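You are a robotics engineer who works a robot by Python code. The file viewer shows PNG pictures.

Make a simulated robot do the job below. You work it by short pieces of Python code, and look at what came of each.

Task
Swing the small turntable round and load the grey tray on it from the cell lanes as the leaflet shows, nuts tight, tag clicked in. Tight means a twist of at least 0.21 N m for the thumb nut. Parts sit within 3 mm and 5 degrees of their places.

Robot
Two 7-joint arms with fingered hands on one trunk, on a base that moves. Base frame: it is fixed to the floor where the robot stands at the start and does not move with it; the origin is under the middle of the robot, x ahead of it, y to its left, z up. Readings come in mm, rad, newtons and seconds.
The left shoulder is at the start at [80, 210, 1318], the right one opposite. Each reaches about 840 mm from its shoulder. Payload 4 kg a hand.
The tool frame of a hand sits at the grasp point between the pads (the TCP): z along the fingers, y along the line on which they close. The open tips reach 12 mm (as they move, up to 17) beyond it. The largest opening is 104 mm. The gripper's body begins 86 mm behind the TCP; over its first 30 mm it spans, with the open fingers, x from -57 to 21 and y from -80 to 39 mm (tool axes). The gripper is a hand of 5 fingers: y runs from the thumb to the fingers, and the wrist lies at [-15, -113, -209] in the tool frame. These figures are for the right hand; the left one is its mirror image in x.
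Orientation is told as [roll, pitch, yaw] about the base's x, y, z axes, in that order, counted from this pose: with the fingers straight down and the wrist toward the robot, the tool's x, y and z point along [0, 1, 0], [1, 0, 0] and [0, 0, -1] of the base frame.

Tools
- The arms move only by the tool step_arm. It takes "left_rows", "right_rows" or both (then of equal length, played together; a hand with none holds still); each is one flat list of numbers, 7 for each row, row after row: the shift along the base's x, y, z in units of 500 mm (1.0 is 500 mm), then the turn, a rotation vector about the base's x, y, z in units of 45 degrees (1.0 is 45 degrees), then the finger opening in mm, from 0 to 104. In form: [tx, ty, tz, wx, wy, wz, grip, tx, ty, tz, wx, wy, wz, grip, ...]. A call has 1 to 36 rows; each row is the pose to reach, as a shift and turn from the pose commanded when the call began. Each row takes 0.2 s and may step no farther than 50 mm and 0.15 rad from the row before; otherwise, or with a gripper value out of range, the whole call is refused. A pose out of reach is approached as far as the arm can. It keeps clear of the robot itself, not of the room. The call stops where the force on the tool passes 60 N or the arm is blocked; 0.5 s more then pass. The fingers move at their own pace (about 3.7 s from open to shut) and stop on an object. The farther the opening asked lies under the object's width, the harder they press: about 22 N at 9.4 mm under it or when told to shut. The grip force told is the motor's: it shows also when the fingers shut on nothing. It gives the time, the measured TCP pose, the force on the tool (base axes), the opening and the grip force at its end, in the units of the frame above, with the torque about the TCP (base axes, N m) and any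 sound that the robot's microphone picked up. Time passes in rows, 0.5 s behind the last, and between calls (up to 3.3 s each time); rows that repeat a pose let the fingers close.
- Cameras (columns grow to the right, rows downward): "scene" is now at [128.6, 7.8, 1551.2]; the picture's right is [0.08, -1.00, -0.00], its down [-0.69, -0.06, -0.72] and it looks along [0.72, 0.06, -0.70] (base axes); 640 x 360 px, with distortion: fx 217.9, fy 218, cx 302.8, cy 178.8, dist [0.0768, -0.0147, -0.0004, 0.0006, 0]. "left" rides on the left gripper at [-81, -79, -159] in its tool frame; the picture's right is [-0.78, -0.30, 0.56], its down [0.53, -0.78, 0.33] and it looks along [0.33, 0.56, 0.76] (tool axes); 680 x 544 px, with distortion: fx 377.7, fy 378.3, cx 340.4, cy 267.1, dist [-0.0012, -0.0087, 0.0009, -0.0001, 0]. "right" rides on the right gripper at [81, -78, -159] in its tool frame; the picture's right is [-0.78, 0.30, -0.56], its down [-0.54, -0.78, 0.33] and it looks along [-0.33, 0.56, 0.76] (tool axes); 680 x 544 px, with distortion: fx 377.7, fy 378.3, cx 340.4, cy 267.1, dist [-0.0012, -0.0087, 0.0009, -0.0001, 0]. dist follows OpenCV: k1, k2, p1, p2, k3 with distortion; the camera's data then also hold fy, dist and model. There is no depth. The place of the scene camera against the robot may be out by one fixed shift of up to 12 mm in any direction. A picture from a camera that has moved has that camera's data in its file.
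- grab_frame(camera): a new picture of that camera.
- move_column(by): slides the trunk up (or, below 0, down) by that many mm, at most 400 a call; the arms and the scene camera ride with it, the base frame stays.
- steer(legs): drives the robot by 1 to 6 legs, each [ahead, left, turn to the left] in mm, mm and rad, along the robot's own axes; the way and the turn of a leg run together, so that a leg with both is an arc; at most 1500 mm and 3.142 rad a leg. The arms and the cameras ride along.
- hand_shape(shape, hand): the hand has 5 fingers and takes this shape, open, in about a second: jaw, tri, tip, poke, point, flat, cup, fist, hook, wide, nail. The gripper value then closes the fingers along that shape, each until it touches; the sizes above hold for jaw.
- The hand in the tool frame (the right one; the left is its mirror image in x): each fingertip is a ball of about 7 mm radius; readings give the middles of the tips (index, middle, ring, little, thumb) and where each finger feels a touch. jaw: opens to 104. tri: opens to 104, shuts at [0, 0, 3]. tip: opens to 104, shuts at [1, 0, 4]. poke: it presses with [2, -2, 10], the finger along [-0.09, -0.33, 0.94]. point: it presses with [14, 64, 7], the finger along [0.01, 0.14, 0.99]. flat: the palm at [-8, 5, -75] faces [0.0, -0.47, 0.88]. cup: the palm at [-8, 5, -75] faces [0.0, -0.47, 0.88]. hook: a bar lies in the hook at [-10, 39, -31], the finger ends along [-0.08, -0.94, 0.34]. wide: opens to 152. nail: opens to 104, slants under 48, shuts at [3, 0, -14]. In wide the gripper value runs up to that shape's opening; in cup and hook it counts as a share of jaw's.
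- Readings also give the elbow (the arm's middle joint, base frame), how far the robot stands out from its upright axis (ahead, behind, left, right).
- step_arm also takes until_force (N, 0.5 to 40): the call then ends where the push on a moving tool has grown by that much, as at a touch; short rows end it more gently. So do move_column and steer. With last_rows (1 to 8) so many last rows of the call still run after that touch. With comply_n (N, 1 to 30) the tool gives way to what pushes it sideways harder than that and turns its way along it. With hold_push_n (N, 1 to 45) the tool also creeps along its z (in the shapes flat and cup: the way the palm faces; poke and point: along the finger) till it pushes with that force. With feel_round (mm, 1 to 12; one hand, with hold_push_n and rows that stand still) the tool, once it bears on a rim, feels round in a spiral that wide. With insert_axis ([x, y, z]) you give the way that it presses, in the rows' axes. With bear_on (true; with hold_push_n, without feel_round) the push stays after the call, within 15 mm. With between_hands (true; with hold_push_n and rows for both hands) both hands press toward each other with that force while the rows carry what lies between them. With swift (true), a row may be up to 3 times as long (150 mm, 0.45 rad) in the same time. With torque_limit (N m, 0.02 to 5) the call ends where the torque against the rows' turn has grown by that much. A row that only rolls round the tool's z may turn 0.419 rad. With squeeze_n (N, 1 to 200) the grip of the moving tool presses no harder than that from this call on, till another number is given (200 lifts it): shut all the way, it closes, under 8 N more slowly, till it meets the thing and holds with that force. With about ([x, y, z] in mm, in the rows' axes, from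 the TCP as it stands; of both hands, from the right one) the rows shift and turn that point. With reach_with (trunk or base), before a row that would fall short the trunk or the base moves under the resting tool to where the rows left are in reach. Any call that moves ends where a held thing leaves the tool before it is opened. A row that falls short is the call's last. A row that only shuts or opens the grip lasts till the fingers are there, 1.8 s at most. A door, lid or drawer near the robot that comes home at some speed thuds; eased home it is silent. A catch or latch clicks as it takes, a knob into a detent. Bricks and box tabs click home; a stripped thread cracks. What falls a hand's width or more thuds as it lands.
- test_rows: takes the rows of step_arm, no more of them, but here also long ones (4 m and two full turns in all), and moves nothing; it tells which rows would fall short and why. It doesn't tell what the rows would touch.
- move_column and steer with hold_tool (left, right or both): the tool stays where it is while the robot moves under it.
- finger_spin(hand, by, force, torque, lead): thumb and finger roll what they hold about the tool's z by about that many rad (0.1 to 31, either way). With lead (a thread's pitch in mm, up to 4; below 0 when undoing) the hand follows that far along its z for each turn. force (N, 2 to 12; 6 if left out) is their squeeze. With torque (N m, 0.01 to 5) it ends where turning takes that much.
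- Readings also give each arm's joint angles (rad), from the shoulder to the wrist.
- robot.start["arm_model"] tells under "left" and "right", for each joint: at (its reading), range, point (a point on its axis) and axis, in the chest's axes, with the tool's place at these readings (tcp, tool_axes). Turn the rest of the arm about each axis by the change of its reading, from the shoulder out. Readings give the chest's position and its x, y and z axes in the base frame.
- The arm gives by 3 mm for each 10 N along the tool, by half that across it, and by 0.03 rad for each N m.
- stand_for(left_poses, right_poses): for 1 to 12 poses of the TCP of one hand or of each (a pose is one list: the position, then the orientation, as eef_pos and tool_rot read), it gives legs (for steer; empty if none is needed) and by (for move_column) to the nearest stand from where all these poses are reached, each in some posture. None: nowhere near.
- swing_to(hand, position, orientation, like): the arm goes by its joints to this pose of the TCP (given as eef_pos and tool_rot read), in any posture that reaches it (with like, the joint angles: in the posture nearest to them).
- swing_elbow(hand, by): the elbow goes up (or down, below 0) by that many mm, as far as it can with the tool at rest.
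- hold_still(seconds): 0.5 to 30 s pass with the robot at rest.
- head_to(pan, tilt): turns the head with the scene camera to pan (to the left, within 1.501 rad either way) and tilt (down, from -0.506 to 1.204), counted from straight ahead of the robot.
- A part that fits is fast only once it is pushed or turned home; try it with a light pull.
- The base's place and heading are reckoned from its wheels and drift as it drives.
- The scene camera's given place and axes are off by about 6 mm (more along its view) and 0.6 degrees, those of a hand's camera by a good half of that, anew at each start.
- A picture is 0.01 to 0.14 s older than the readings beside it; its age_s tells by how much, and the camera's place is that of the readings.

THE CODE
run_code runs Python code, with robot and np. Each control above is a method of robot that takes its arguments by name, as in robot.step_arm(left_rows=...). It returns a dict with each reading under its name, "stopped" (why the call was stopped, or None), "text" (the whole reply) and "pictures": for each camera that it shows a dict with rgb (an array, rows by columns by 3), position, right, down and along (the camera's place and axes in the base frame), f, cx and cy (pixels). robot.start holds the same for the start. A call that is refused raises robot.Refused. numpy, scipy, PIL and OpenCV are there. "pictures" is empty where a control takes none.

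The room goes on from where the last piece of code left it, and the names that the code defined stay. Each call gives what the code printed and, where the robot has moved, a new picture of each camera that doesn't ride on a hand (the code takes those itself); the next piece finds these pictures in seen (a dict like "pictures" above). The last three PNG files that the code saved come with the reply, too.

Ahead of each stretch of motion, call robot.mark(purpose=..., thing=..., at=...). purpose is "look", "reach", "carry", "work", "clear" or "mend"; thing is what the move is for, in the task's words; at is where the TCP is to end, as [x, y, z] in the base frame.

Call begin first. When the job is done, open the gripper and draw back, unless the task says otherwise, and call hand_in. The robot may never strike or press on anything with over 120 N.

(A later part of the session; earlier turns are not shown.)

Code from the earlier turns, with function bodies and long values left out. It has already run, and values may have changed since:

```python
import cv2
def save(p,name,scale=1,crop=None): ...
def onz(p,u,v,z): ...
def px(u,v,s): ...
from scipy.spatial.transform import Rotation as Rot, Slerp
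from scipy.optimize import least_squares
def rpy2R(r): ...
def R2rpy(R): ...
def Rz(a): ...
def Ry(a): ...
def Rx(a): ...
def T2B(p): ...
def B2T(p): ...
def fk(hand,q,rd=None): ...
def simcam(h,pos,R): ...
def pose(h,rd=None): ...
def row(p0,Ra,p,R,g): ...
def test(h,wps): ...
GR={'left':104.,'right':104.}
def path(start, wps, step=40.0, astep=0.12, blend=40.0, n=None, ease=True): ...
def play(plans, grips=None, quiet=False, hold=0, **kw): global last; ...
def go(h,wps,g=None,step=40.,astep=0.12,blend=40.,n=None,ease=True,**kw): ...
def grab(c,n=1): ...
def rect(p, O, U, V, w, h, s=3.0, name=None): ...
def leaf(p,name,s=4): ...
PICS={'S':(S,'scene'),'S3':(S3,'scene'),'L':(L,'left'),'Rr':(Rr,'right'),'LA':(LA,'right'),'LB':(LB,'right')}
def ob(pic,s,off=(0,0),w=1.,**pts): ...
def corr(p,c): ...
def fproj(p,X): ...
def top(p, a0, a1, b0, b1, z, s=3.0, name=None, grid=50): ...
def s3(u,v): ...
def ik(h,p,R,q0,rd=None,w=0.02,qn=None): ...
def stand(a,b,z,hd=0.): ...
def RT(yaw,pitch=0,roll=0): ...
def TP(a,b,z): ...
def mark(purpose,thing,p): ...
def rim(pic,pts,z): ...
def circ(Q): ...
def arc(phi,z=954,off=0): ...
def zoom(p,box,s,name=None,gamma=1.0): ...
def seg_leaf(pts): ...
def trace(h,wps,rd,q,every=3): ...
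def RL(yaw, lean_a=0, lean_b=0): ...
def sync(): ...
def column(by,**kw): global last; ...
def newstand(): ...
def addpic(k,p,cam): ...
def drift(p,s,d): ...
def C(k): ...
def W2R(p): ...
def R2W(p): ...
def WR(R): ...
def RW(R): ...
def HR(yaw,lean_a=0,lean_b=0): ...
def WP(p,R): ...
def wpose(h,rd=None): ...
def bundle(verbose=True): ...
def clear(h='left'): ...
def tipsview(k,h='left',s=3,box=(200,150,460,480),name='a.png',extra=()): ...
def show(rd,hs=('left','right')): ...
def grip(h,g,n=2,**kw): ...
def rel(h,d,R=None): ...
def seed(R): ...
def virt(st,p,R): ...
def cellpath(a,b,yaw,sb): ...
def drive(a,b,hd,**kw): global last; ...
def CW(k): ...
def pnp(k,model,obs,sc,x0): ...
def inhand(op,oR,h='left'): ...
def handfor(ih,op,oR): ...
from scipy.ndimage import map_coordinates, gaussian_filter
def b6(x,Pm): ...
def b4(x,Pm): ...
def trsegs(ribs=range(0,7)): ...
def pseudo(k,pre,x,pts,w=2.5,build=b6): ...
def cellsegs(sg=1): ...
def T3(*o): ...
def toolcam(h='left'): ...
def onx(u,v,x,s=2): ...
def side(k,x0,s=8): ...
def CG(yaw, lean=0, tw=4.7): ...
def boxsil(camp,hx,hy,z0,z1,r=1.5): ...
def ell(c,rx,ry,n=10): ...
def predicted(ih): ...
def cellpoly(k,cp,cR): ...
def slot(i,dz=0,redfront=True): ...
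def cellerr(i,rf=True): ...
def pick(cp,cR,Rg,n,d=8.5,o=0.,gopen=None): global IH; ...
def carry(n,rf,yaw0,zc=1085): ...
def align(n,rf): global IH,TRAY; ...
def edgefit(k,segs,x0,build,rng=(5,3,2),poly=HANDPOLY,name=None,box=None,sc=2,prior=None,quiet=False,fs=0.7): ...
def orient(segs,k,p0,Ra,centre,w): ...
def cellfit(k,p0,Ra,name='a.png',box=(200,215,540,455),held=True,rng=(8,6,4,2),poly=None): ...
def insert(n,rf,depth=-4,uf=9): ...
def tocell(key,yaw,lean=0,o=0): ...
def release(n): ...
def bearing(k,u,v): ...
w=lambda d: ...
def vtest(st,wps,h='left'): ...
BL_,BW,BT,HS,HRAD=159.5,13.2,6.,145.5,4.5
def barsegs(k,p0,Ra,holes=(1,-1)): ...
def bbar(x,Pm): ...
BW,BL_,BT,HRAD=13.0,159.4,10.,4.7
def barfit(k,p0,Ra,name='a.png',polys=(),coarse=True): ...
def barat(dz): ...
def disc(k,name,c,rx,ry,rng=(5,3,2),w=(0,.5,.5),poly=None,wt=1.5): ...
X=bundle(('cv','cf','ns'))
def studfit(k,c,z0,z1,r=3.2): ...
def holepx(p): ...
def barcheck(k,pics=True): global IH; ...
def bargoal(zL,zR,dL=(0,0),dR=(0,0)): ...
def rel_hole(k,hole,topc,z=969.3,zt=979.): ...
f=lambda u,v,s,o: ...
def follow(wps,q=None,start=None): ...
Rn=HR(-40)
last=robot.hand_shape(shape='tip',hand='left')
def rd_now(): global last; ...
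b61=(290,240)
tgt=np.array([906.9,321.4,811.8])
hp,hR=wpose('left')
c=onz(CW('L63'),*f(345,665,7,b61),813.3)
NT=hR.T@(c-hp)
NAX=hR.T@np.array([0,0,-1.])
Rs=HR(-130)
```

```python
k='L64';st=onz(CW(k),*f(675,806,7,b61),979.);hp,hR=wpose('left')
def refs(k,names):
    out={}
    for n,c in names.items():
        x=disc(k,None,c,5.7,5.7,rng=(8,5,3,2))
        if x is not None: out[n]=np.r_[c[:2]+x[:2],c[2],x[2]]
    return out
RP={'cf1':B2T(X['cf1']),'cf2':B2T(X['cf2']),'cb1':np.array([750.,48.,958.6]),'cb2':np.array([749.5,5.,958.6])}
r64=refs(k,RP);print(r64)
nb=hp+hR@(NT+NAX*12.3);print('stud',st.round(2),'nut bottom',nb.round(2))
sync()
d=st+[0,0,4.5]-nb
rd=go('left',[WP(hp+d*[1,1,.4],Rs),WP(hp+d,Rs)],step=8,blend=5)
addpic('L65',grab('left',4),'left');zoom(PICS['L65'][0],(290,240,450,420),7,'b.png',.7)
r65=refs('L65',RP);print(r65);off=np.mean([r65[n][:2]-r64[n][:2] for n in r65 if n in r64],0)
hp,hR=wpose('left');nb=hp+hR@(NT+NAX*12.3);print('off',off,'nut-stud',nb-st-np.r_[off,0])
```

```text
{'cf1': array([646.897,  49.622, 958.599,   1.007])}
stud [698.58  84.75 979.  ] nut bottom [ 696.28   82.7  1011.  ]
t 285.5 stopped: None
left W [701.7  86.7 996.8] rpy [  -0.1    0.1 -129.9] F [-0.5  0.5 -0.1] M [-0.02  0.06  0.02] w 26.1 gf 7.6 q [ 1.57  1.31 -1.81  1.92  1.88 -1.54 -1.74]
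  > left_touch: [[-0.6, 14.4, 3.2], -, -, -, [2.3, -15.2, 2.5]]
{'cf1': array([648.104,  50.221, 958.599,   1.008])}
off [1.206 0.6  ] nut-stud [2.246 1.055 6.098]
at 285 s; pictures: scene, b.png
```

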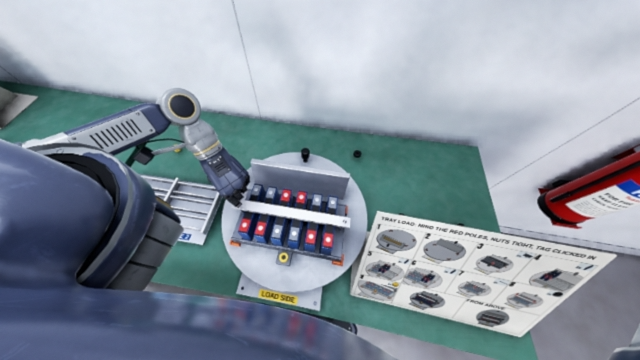

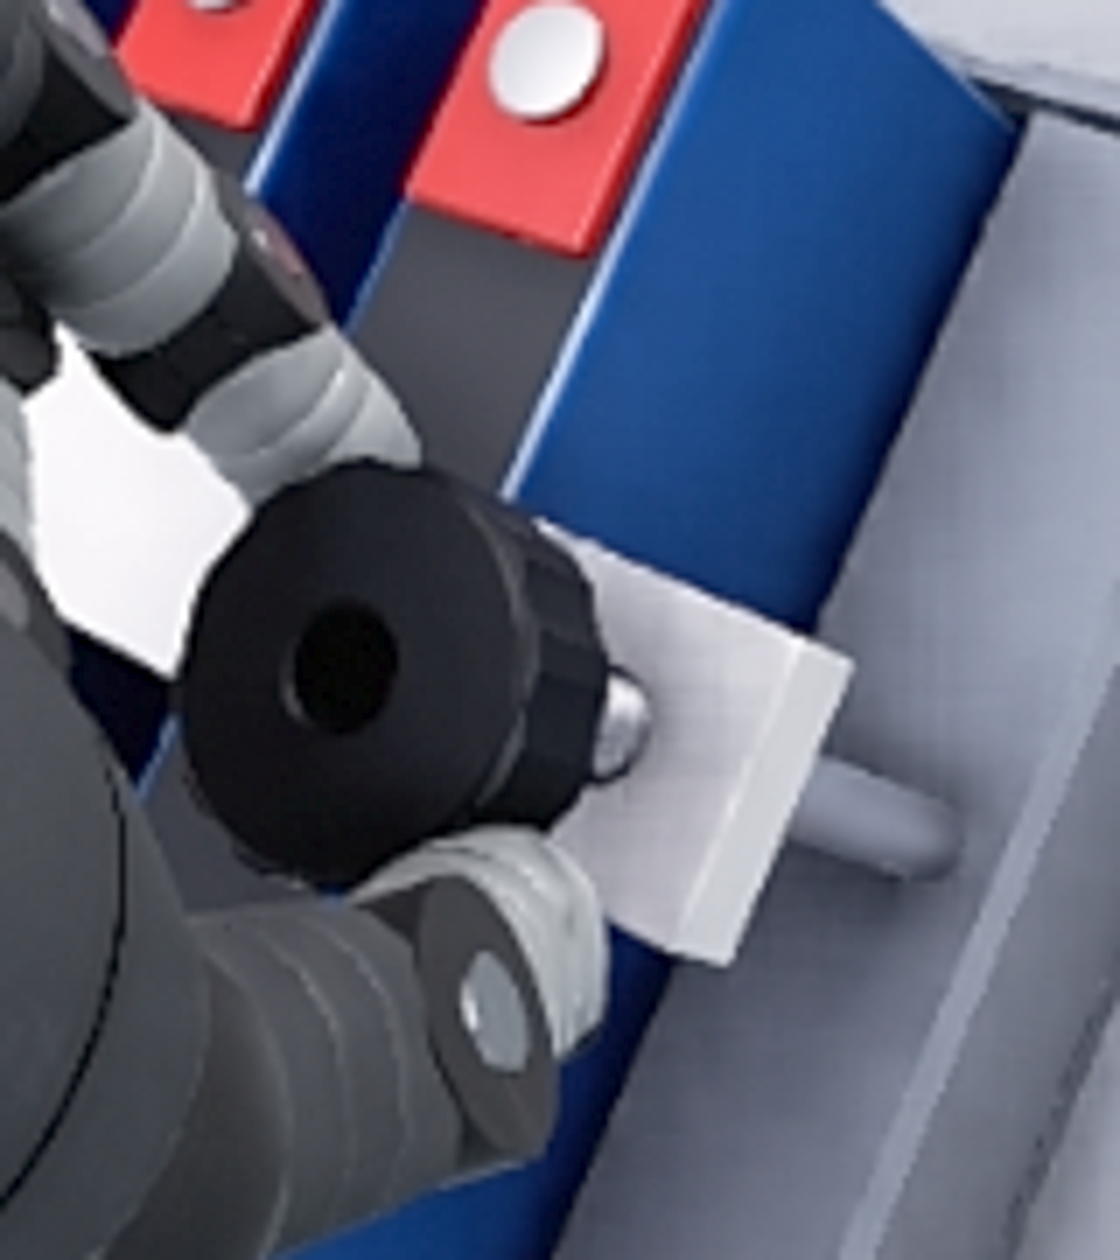

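```python
def endfit(k,c,side=1,name=None):
    # bar end outline around the stud at c (W, top face); returns shift and yaw
    z=963.7;w=BW;e=BL_-HS;R=Rz(np.radians(-0.45))
    A=[np.array(p,float) for p in [(-w,-side*40,0),(-w,side*e,0),(w,side*e,0),(w,-side*40,0)]]
    sg=orient([(A[0],A[1],0),(A[1],A[2],0),(A[2],A[3],0)],k,np.r_[c,z],R,(0,0,0),(.33,.33,.33))
    hp,hR=wpose('left');t=np.linspace(0,6.283,24);V=np.vstack([hp+(np.c_[17.5*np.cos(t),17.5*np.sin(t),0*t+zz]+NT)@hR.T for zz in (0,12.3)])
    pls=[cv2.convexHull(fproj(CW(k),V).astype(np.int32))[:,0],np.array([(0,330),(190,185),(260,190),(335,270),(353,305),(380,365),(380,392),(365,425),(300,460),(200,544),(0,544)])]
    x=edgefit(k,sg+[sg[1]],[0,0],lambda x,Pm:Pm@R.T+np.r_[c+x,z],rng=(5,3,2,1.5),poly=pls,name=name,box=(290,240,450,420),sc=7,quiet=True);return x
for k,pts in (('L64',[(953,760),(826,1047)]),('L65',[(800,635),(668,948)])):
    print([onz(CW(k),*f(u,v,7,b61),963.7).round(2) for u,v in pts])
e65=endfit('L65',st[:2],name='a.png');print(e65);studfit('L65',st[:2]+[1.2,.6],885,925,3.8)
```

```text
[array([685.89,  98.68, 963.7 ]), array([711.67,  97.95, 963.7 ])]
[array([686.89,  98.72, 963.7 ]), array([712.41,  98.6 , 963.7 ])]
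[1.211 0.793]
stud [699.784  85.354] shift [-0.32 -0.03] radius 3.94
at 285 s; pictures: a.png
```

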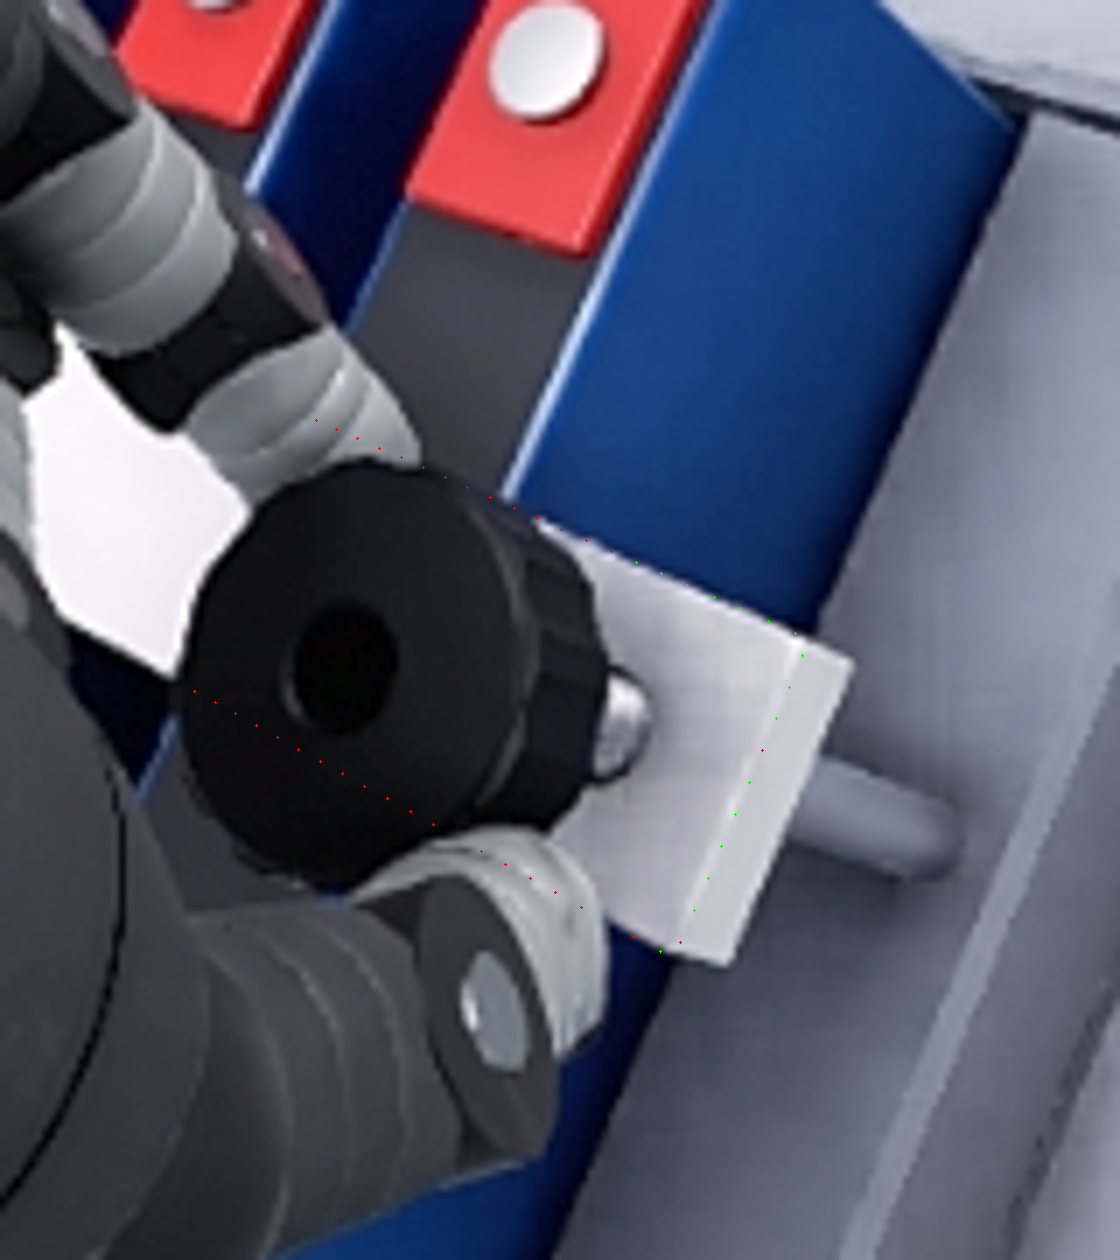

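```python
SO=np.array([699.5,85.2])-(st[:2]+e65)
def nutcheck(k,side=1):
    addpic(k,grab('left',4),'left');e=endfit(k,st[:2],side,name='a.png');hp,hR=wpose('left');nb=hp+hR@(NT+NAX*12.3)
    d=nb-np.r_[st[:2]+e+SO,979.];print('view shift',e.round(2),'nut-stud',d.round(2),'tilt',np.degrees(hR@NAX)[:2].round(1));return d
sync()
rd=go('left',[rel('left',(-2.6,-1.2,-3.5))],step=2.5)
d=nutcheck('L66')
```

```text
t 286.1 stopped: None
left W [699.5  85.8 992.7] rpy [   0.     0.1 -129.9] F [ 0.2 -0.5 -0.4] M [-0.01 -0.    0.  ] w 26.1 gf 7.8 q [ 1.58  1.3  -1.82  1.92  1.86 -1.53 -1.74]
  > left_touch: [[-0.5, 15.3, 3.9], -, -, -, [1.1, -16.3, 3.3]]
view shift [0.7  1.01] nut-stud [0.94 0.05 2.  ] tilt [0.1 0.3]
at 286 s; pictures: scene, a.png
```

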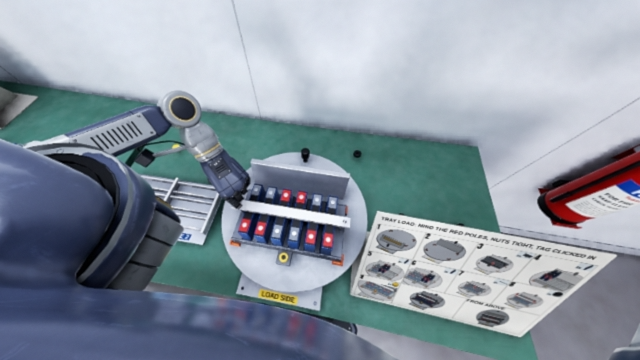

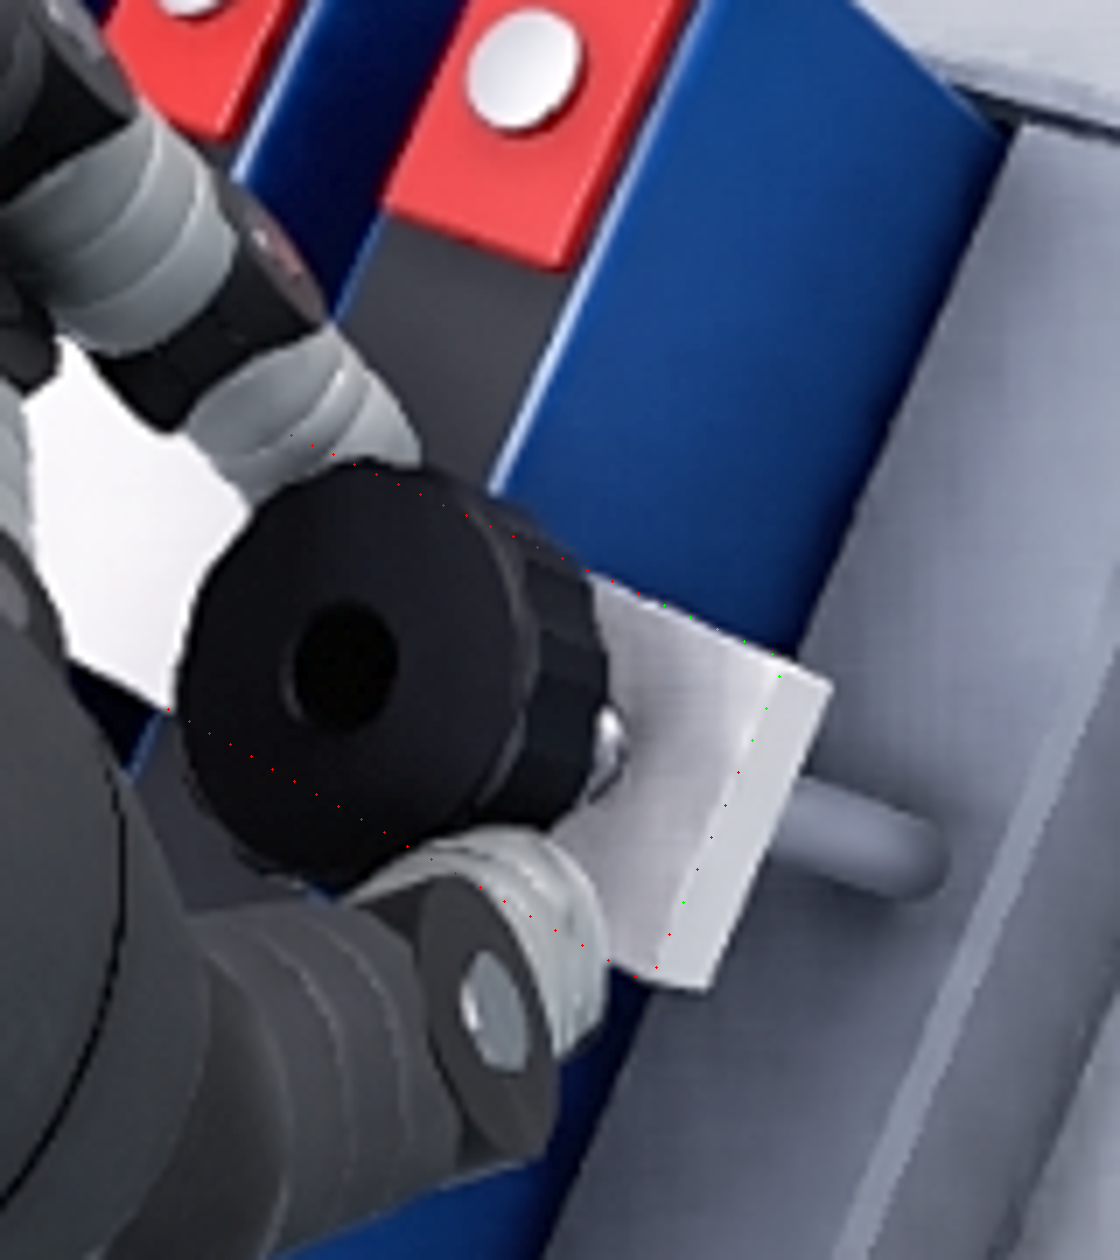

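```python
sync()
pl=[rel('left',(-0.8,0,-z)) for z in np.arange(1,10.1,1)]
rd=play({'left':pl},until_force=2.5)
d=nutcheck('L67')
```

```text
t 287.3 stopped: stopped in row 4 (left hand): the force on the tool changed by as much as was asked; the commanded pose now lies on the row's line, as far along as the tool got
left W [697.4  85.5 990.1] rpy [   0.1    0.  -129.9] F [ 1.4  0.6 -0.6] M [ 0.03 -0.02  0.  ] w 26.3 gf 7.8 q [ 1.58  1.29 -1.83  1.92  1.86 -1.53 -1.75]
  > left_touch: [[-1.7, 14.4, 3.7], -, -, -, [1.7, -14.9, 3.2]]
  > stopped in row 4 (left hand): the force on the tool changed by as much as was asked; the commanded pose now lies on the row's line, as far along as the tool got
view shift [0.12 2.16] nut-stud [-0.57 -1.41 -0.6 ] tilt [0.1 0.2]
at 287 s; pictures: scene, a.png
```

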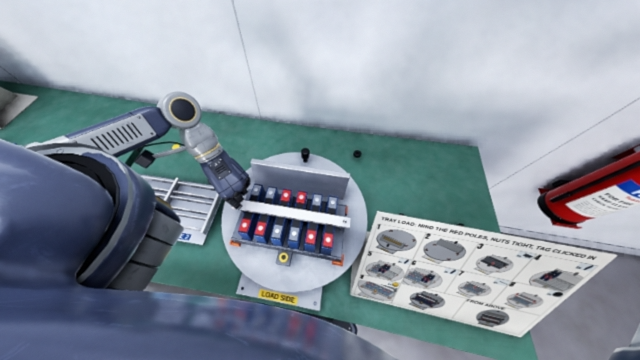

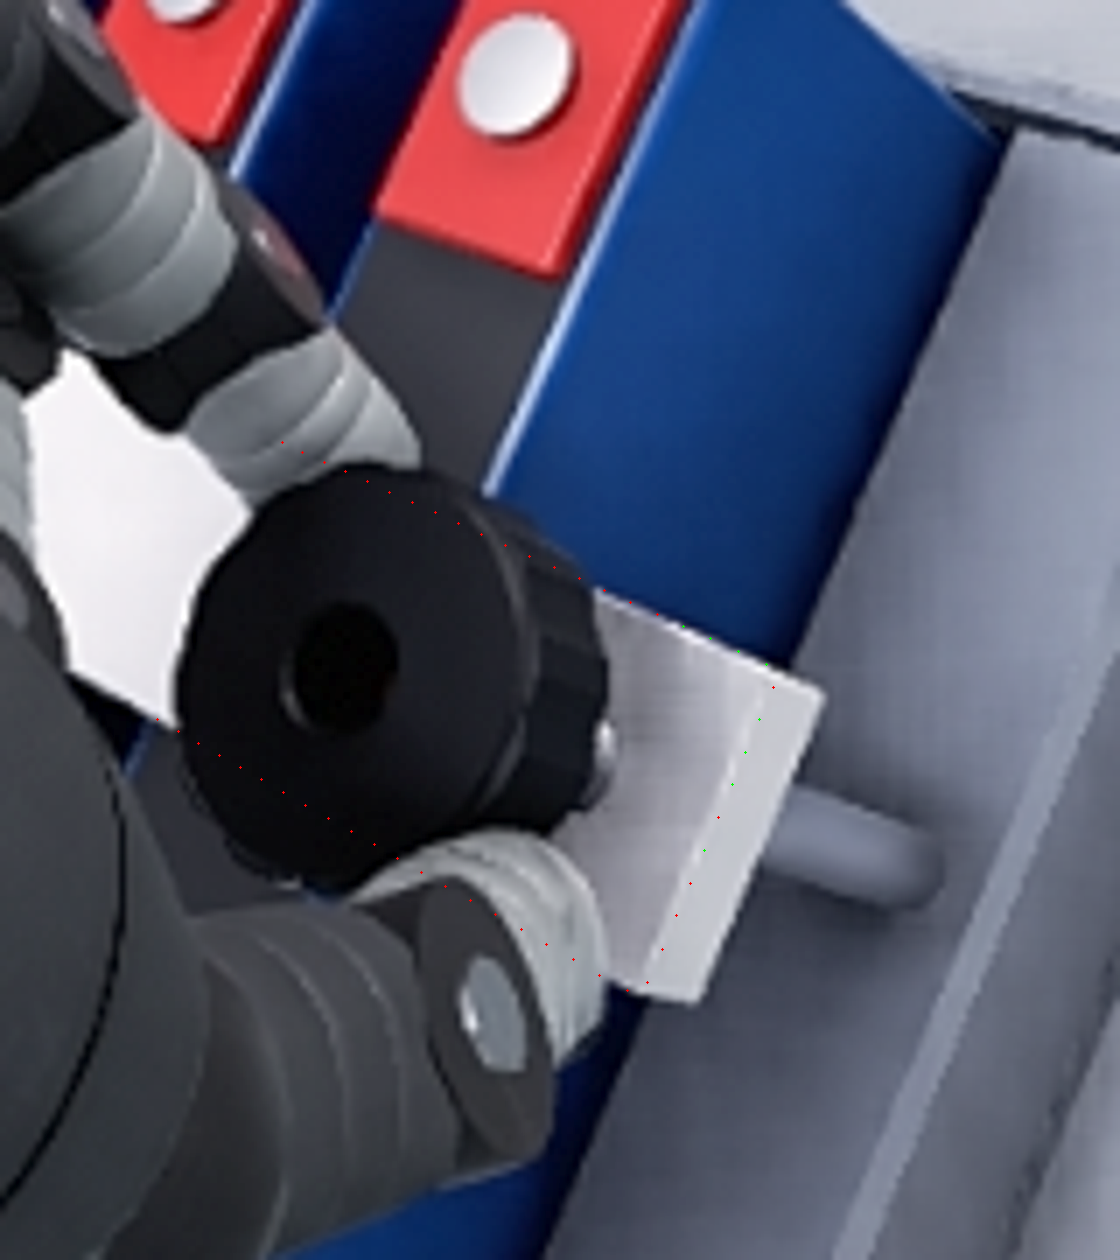

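```python
HP={}
def endfit(k,c,side=1,name=None,box=(290,240,450,420)):
    z=963.7;w=BW;e=BL_-HS;R=Rz(np.radians(-0.45));cam=R.T@(CW(k)['position']-np.r_[c,z])
    zz=lambda vis:-BT if vis else 0
    z1,z2,z3=zz(cam[0]<-w),zz(cam[1]*side>e),zz(cam[0]>w)
    sg=[(np.array([-w,-side*60,z1]),np.array([-w,side*e,z1]),0),(np.array([-w,side*e,z2]),np.array([w,side*e,z2]),0),(np.array([w,side*e,z3]),np.array([w,-side*60,z3]),0)]
    sg=orient(sg,k,np.r_[c,z],R,(0,0,-5),(.33,.33,.33))
    tc=toolcam();t=np.linspace(0,6.283,24);V=np.vstack([(np.c_[17.5*np.cos(t),17.5*np.sin(t),0*t+q]+NT) for q in (0,12.3)])
    pls=[cv2.convexHull(fproj(tc,V).astype(np.int32))[:,0],np.array([(0,330),(190,185),(260,190),(335,270),(353,305),(380,365),(380,392),(365,425),(300,460),(200,544),(0,544)])]
    x=edgefit(k,sg+[sg[1]],[0,0],lambda x,Pm:Pm@R.T+np.r_[c+x,z],rng=(5,3,2,1.5),poly=pls,name=name,box=box,sc=7,quiet=True);return x
for k in ('L64','L65','L66','L67'): print(k,endfit(k,st[:2],name='a.png'),refs(k,RP)['cf1'][:2]-r64['cf1'][:2])
SO=-endfit('L64',st[:2]);d=nutcheck('L67')
```

```text
L64 [ 0.185 -0.256] [0. 0.]
L65 [1.175 0.171] [1.206 0.6  ]
L66 [0.758 0.552] [0.513 0.722]
L67 [0.214 1.455] [0.282 1.79 ]
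view shift [0.2  1.45] nut-stud [-0.77 -1.31 -0.6 ] tilt [0.1 0.2]
at 287 s; pictures: a.png
```

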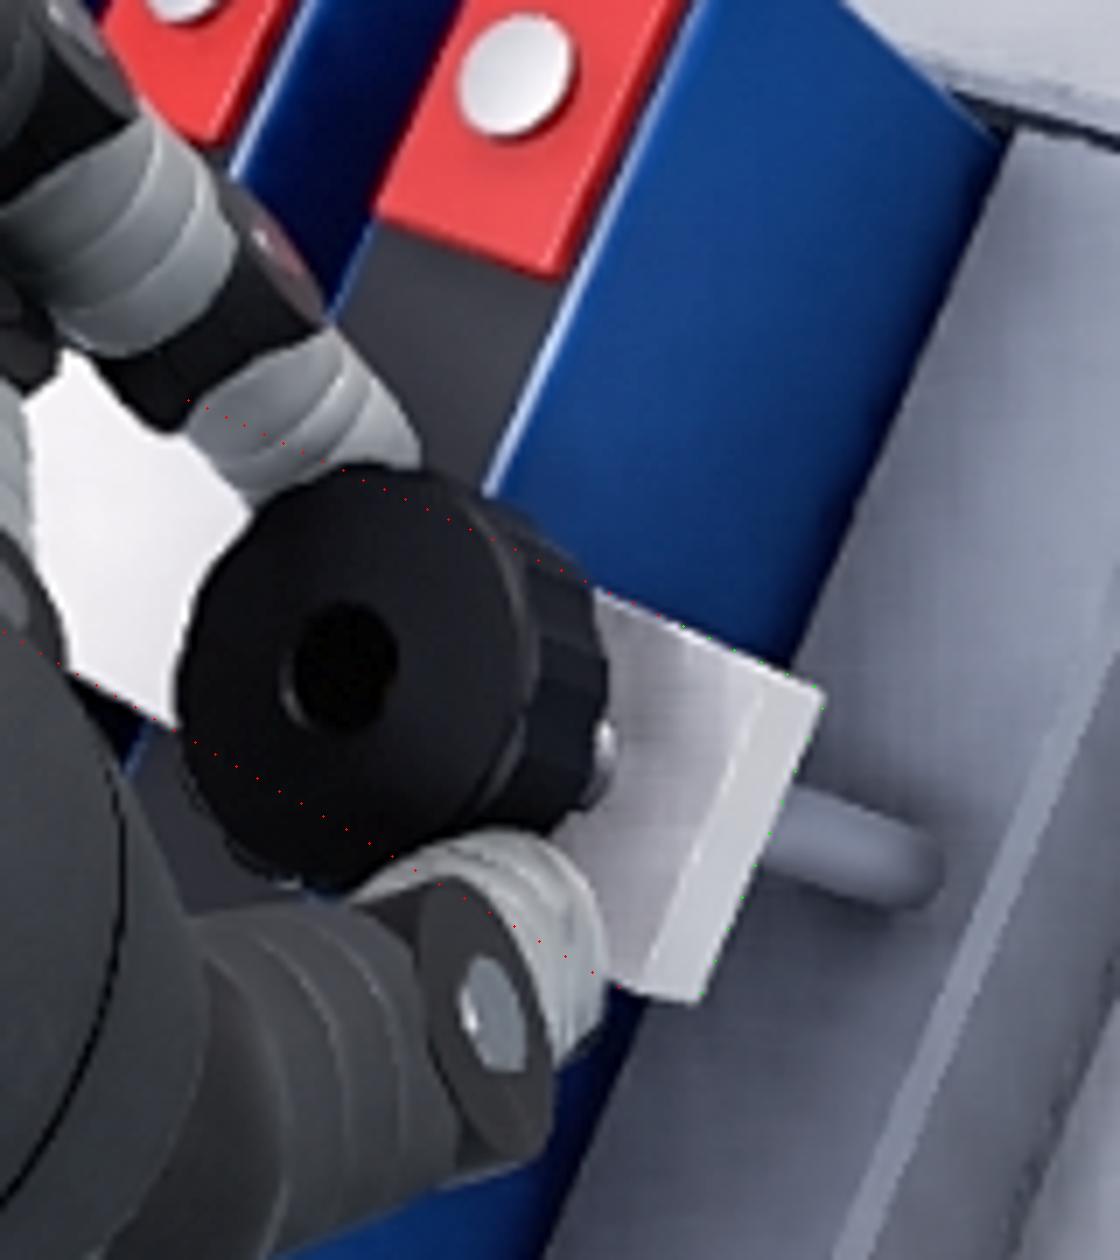

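```python
save(PICS['L64'][0],'a.png',2);save(PICS['L67'][0],'b.png',2)
```

```text
at 287 s; pictures: a.png, b.png
```

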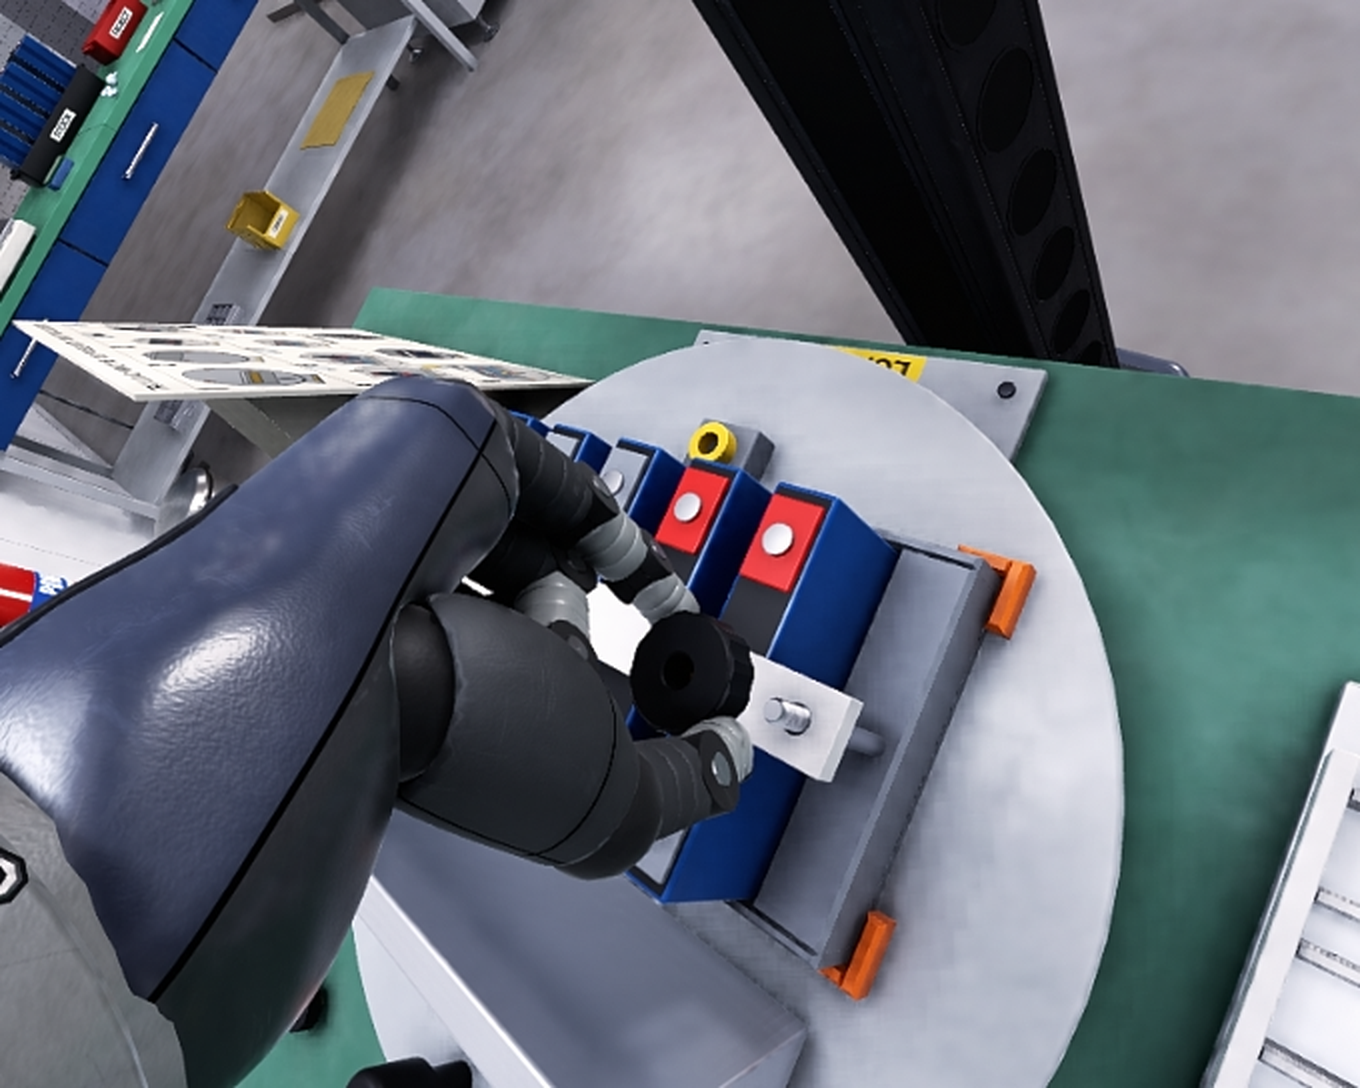

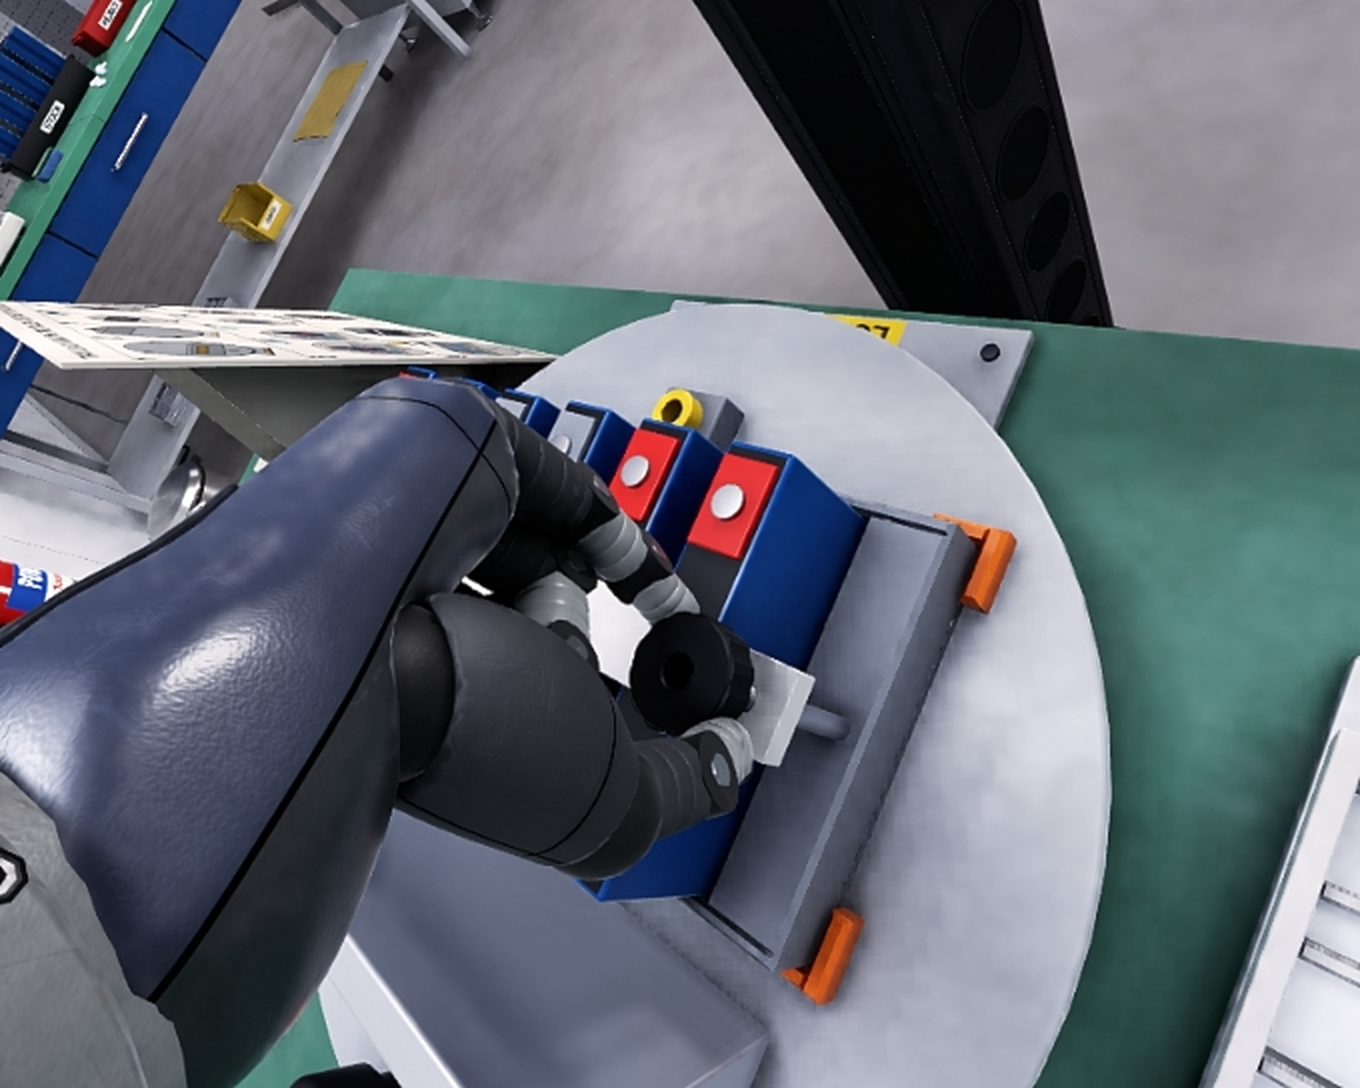

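```python
def camx(c,x):
    c=dict(c);R=Rot.from_rotvec(x[3:]).as_matrix();c['position']=c['position']+x[:3]
    for n in ('right','down','along'): c[n]=R@c[n]
    return c
def relpose(k0,k1,feats,r=8,quiet=True):
    c0,c1=CW(k0),CW(k1);I=[gaussian_filter(np.sqrt(PICS[k][0]['rgb'].astype(float)+4),(.8,.8,0)) for k in (k0,k1)]
    smp=lambda im,q:np.stack([map_coordinates(im[...,ch],[q[:,1],q[:,0]],order=1,mode='nearest') for ch in range(3)],-1)
    g=np.array([(i,j) for i in range(-r,r+1) for j in range(-r,r+1)],float);Ps=[];U=[]
    for u,v,z in feats:
        P=onz(c0,u,v,z);u1=fproj(c1,P)[0];A=np.c_[fproj(c1,onz(c0,u+1,v,z))[0]-u1,fproj(c1,onz(c0,u,v+1,z))[0]-u1]
        if not(r<u1[0]<680-r and r<u1[1]<544-r): continue
        T=smp(I[0],g+[u,v]);T=T-T.mean(0);T/=T.std()
        def e(d):
            S=smp(I[1],g@A.T+u1+d);S=S-S.mean(0);return (S/S.std()-T).ravel()
        d0=min([np.array([i,j],float) for i in range(-8,9) for j in range(-8,9)],key=lambda d:(e(d)**2).sum())
        s=least_squares(e,d0+.01,diff_step=None,jac='3-point')
        if (s.fun**2).mean()<.25: Ps.append(P);U.append(u1+s.x)
    Ps=np.array(Ps);U=np.array(U)
    s=least_squares(lambda x:np.r_[(fproj(camx(c1,x),Ps)-U).ravel()/.2,x[:3]/2,x[3:]/.004],np.zeros(6),loss='soft_l1',x_scale=[1,1,1,.003,.003,.003])
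    if not quiet: print((s.fun[:-6]*.2).reshape(-1,2).round(2).tolist())
    print(k1,'n',len(Ps),'rms',(s.fun[:-6].std()*.2).round(2),'dcam',s.x[:3].round(2),np.degrees(s.x[3:]).round(2))
    return s.x
def truehand(k,x):
    c=camx(CW(k),x);t=toolcam();A=np.c_[c['right'],c['down'],c['along']];B=np.c_[t['right'],t['down'],t['along']];R=A@B.T
    return c['position']-R@t['position'],R
FE=[(u/2,v/2,z) for u,v,z in [(778,539,958.6),(686,507,958.6),(786,590,955),(826,505,955),(860,702,954),(828,780,954),(662,899,953),(1005,389,808),(1030,566,875),(1005,634,875),(880,916,875),(857,995,875),(711,440,885),(1045,372,808),(920,362,808)]]
for k in ('L65','L66','L67'):
    x=relpose('L64',k,FE,quiet=k!='L67');p,R=truehand(k,x);print('   nut-stud',(p+R@(NT+NAX*12.3)-st).round(2))
```

```text
L65 n 14 rms 0.24 dcam [-0.29 -0.35  0.57] [-0.02  0.11 -0.19]
   nut-stud [ 1.97 -0.33  3.95]
L66 n 15 rms 0.26 dcam [-0.2  -1.18 -0.17] [ 0.01  0.05 -0.1 ]
   nut-stud [-0.26 -1.01  0.67]
[[0.27, -0.01], [-0.01, 0.08], [-0.01, 0.14], [0.17, -0.05], [0.15, -0.15], [-0.21, 0.05], [0.48, 0.05], [0.11, 0.12], [-0.32, -0.59], [-0.27, -0.42], [-0.21, 0.12], [-0.24, 0.08], [-0.1, 0.59], [0.16, -0.36], [0.08, -0.01]]
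L67 n 15 rms 0.25 dcam [ 0.01 -1.75  0.96] [ 0.06 -0.06 -0.13]
   nut-stud [-1.27 -1.4  -0.69]
at 287 s; pictures: none, as the robot has not moved
```

```python
sync()
pl=[rel('left',(0.9*s,1.1*s,-1.5*s)) for s in (.34,.67,1)]
rd=play({'left':pl},hold=6,hold_push_n=3)
d=nutcheck('L68');x=relpose('L64','L68',FE);p,R=truehand('L68',x);print('   nut-stud',(p+R@(NT+NAX*12.3)-st).round(2))
```

```text
t 289.5 stopped: None
left W [697.7  86.4 981.5] rpy [   0.2   -0.1 -129.9] F [ 1.1 -0.4  0.1] M [-0.03  0.01  0.05] w 25.2 gf 8.0 q [ 1.58  1.27 -1.85  1.9   1.84 -1.52 -1.77]
  > left_mean force: [0.19, 0.02, -0.34]
  > left_touch: [[-1.8, 14.9, 4.1], -, -, -, [2.2, -13.5, 3.0]]
  > right_mean force: [0.04, 0.05, -0.07]
view shift [-0.02  0.58] nut-stud [-0.27  0.45 -9.2 ] tilt [0.2 0.1]
L68 n 13 rms 0.35 dcam [ 0.62 -1.53 -0.49] [ 0.01  0.07 -0.17]
   nut-stud [ -0.4   -0.73 -10.67]
at 290 s; pictures: scene, a.png
```

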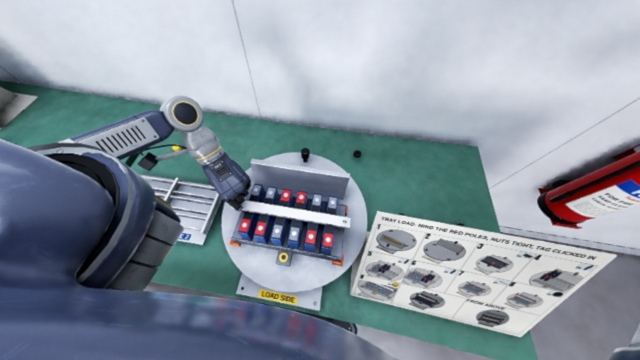

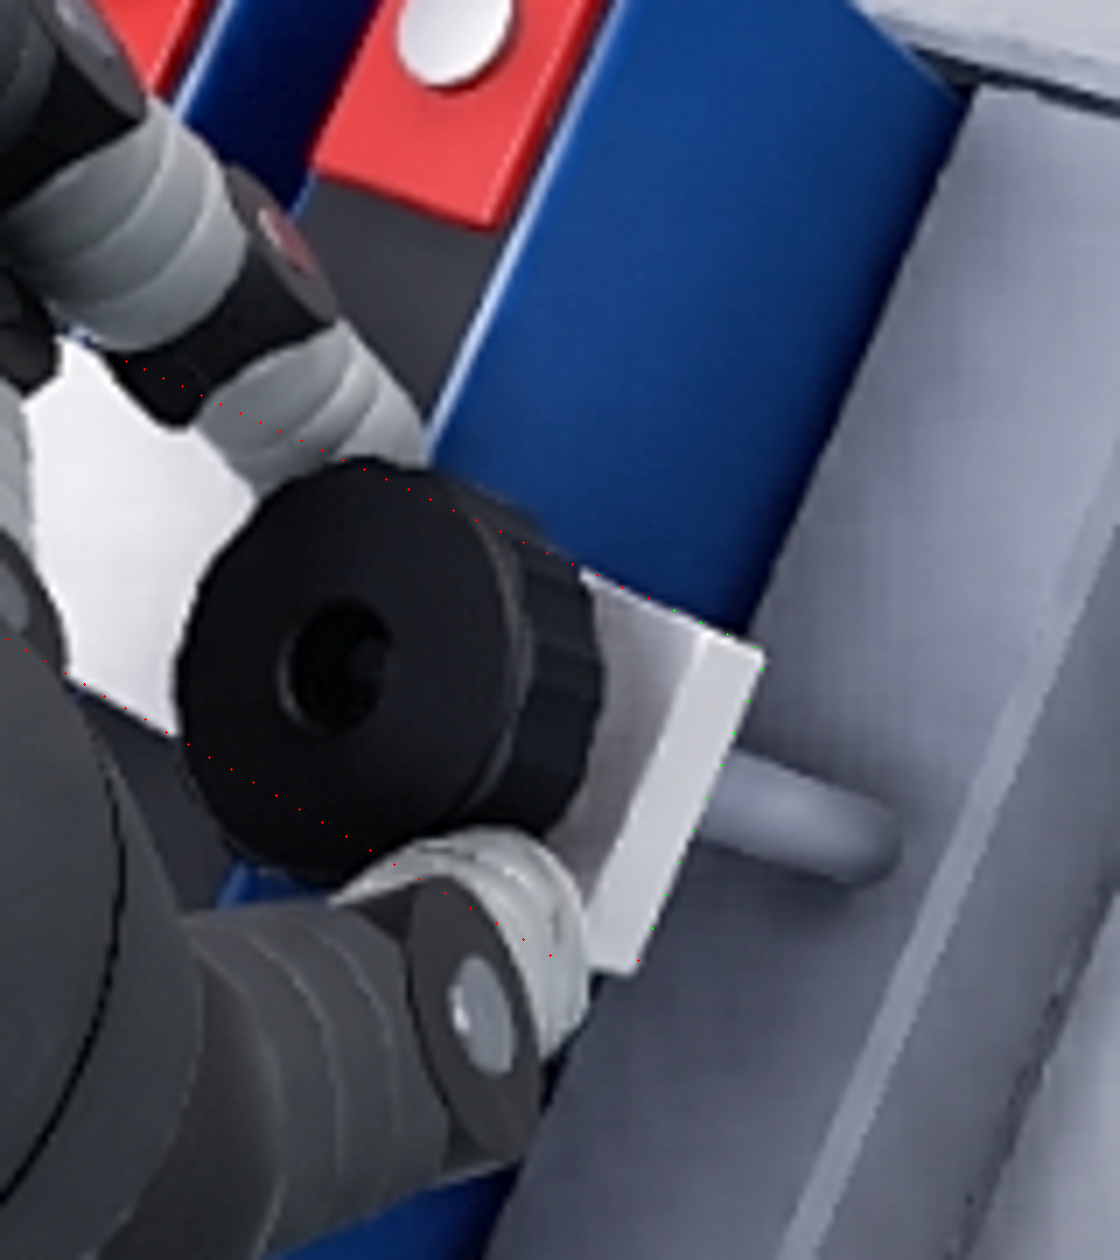

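```python
mark('work','thumb nut',W2R((698,86,976.5)))
last=robot.finger_spin(hand='left',by=12.6,force=6,torque=0.28,lead=1.1);sync();GR['left']=last['left_width'];show(last,['left']);print(last['left_fingertips'])
d=nutcheck('L69');x=relpose('L64','L69',FE);p,R=truehand('L69',x);print('   hand',p.round(2))
```

```text
t 329.4 stopped: None
left W [698.   86.4 979.2] rpy [   0.1   -0.1 -129.9] F [-0.   0.8  0.1] M [-0.02 -0.02 -0.02] w 33.1 gf 0.0 q [ 1.58  1.27 -1.85  1.9   1.83 -1.52 -1.77]
  > fingers rolled: 12.584
  > strokes: 20
[[-1.4, 24.4, 3.9], [7.7, -2.4, -50.7], [24.9, -6.3, -59.5], [36.7, -6.5, -64.6], [0.9, -24.3, 2.9]]
view shift [-0.12  0.45] nut-stud [  0.12   0.58 -11.5 ] tilt [0.1 0.1]
L69 n 12 rms 0.39 dcam [ 0.21 -1.05  0.18] [-0.   -0.07 -0.05]
   hand [697.84  84.23 978.94]
at 329 s; pictures: scene, a.png
```

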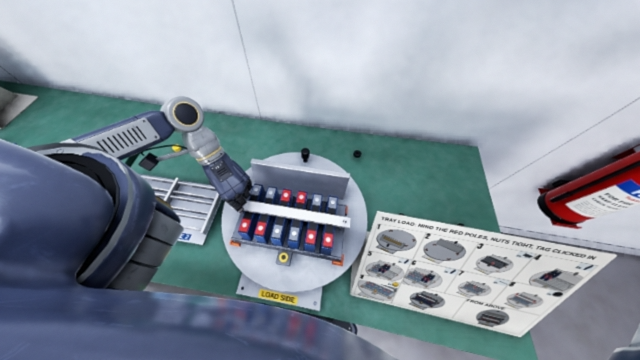

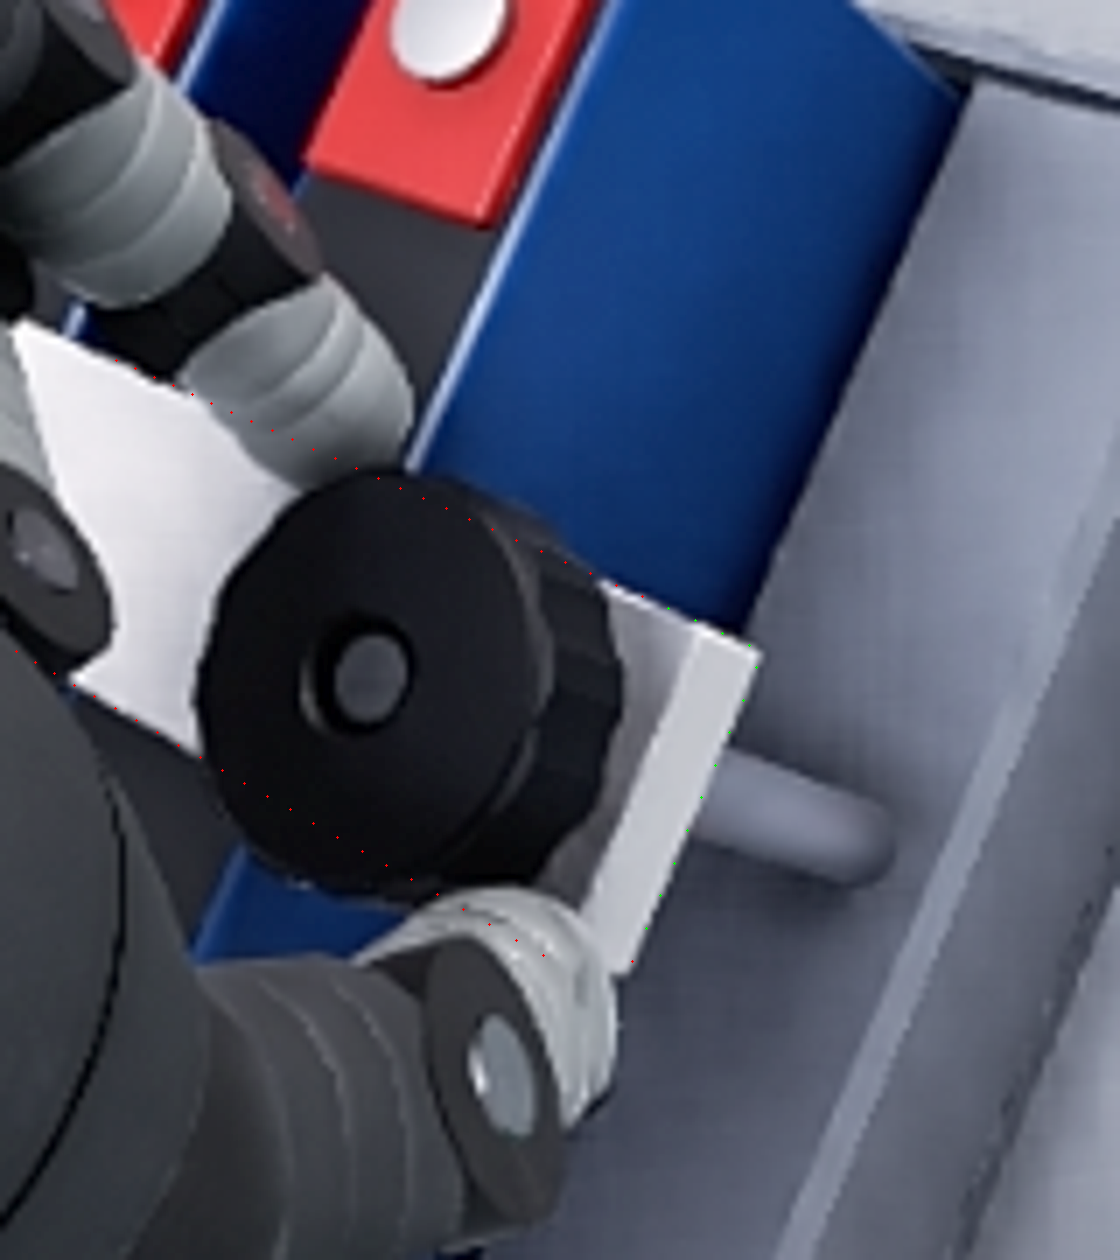

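```python
def nutz(k,hole,tip,o=b61,s=7):
    t=onz(CW(k),*f(*tip,s,o),979.);zs=np.arange(970,990,.1);d=[np.linalg.norm((onz(CW(k),*f(*hole,s,o),z)-t)[:2]) for z in zs];print('stud',t.round(1),'nut top',zs[np.argmin(d)].round(1),'miss',min(d).round(2))
nutz('L69',(361,673),(373,677))
last=robot.finger_spin(hand='left',by=12.6,force=6,torque=0.28,lead=1.25);sync();GR['left']=last['left_width'];show(last,['left']);print(last['left_fingertips'])
d=nutcheck('L70');x=relpose('L64','L70',FE);p,R=truehand('L70',x);print('   hand',p.round(2))
```

```text
stud [698.3  85.4 979. ] nut top 980.5 miss 0.01
t 421.9 stopped: it turns too hard, or the strokes slip, at about 0.17 N m
left W [691.   99.4 978.9] rpy [  -0.2    0.3 -110.3] F [ 0.1  1.2 -0.5] M [-0.01 -0.    0.  ] w 45.0 gf 0.1 q [ 1.74  1.4  -1.96  1.96  1.92 -1.26 -1.65]
  > fingers rolled: 12.444
  > strokes: 23
  > stopped: it turns too hard, or the strokes slip, at about 0.17 N m
[[0.2, 29.1, 4.3], [8.8, -4.8, -46.9], [24.8, -7.1, -54.9], [36.7, -8.0, -62.0], [0.2, -30.6, 3.2]]
view shift [0. 0.] nut-stud [ -6.97  14.24 -11.8 ] tilt [-0.1  0.6]
L70 n 11 rms 0.86 dcam [ 0.43 -1.91 -1.38] [-0.07  0.   -0.33]
   hand [690.43  97.04 977.37]
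at 422 s; pictures: scene, a.png
```

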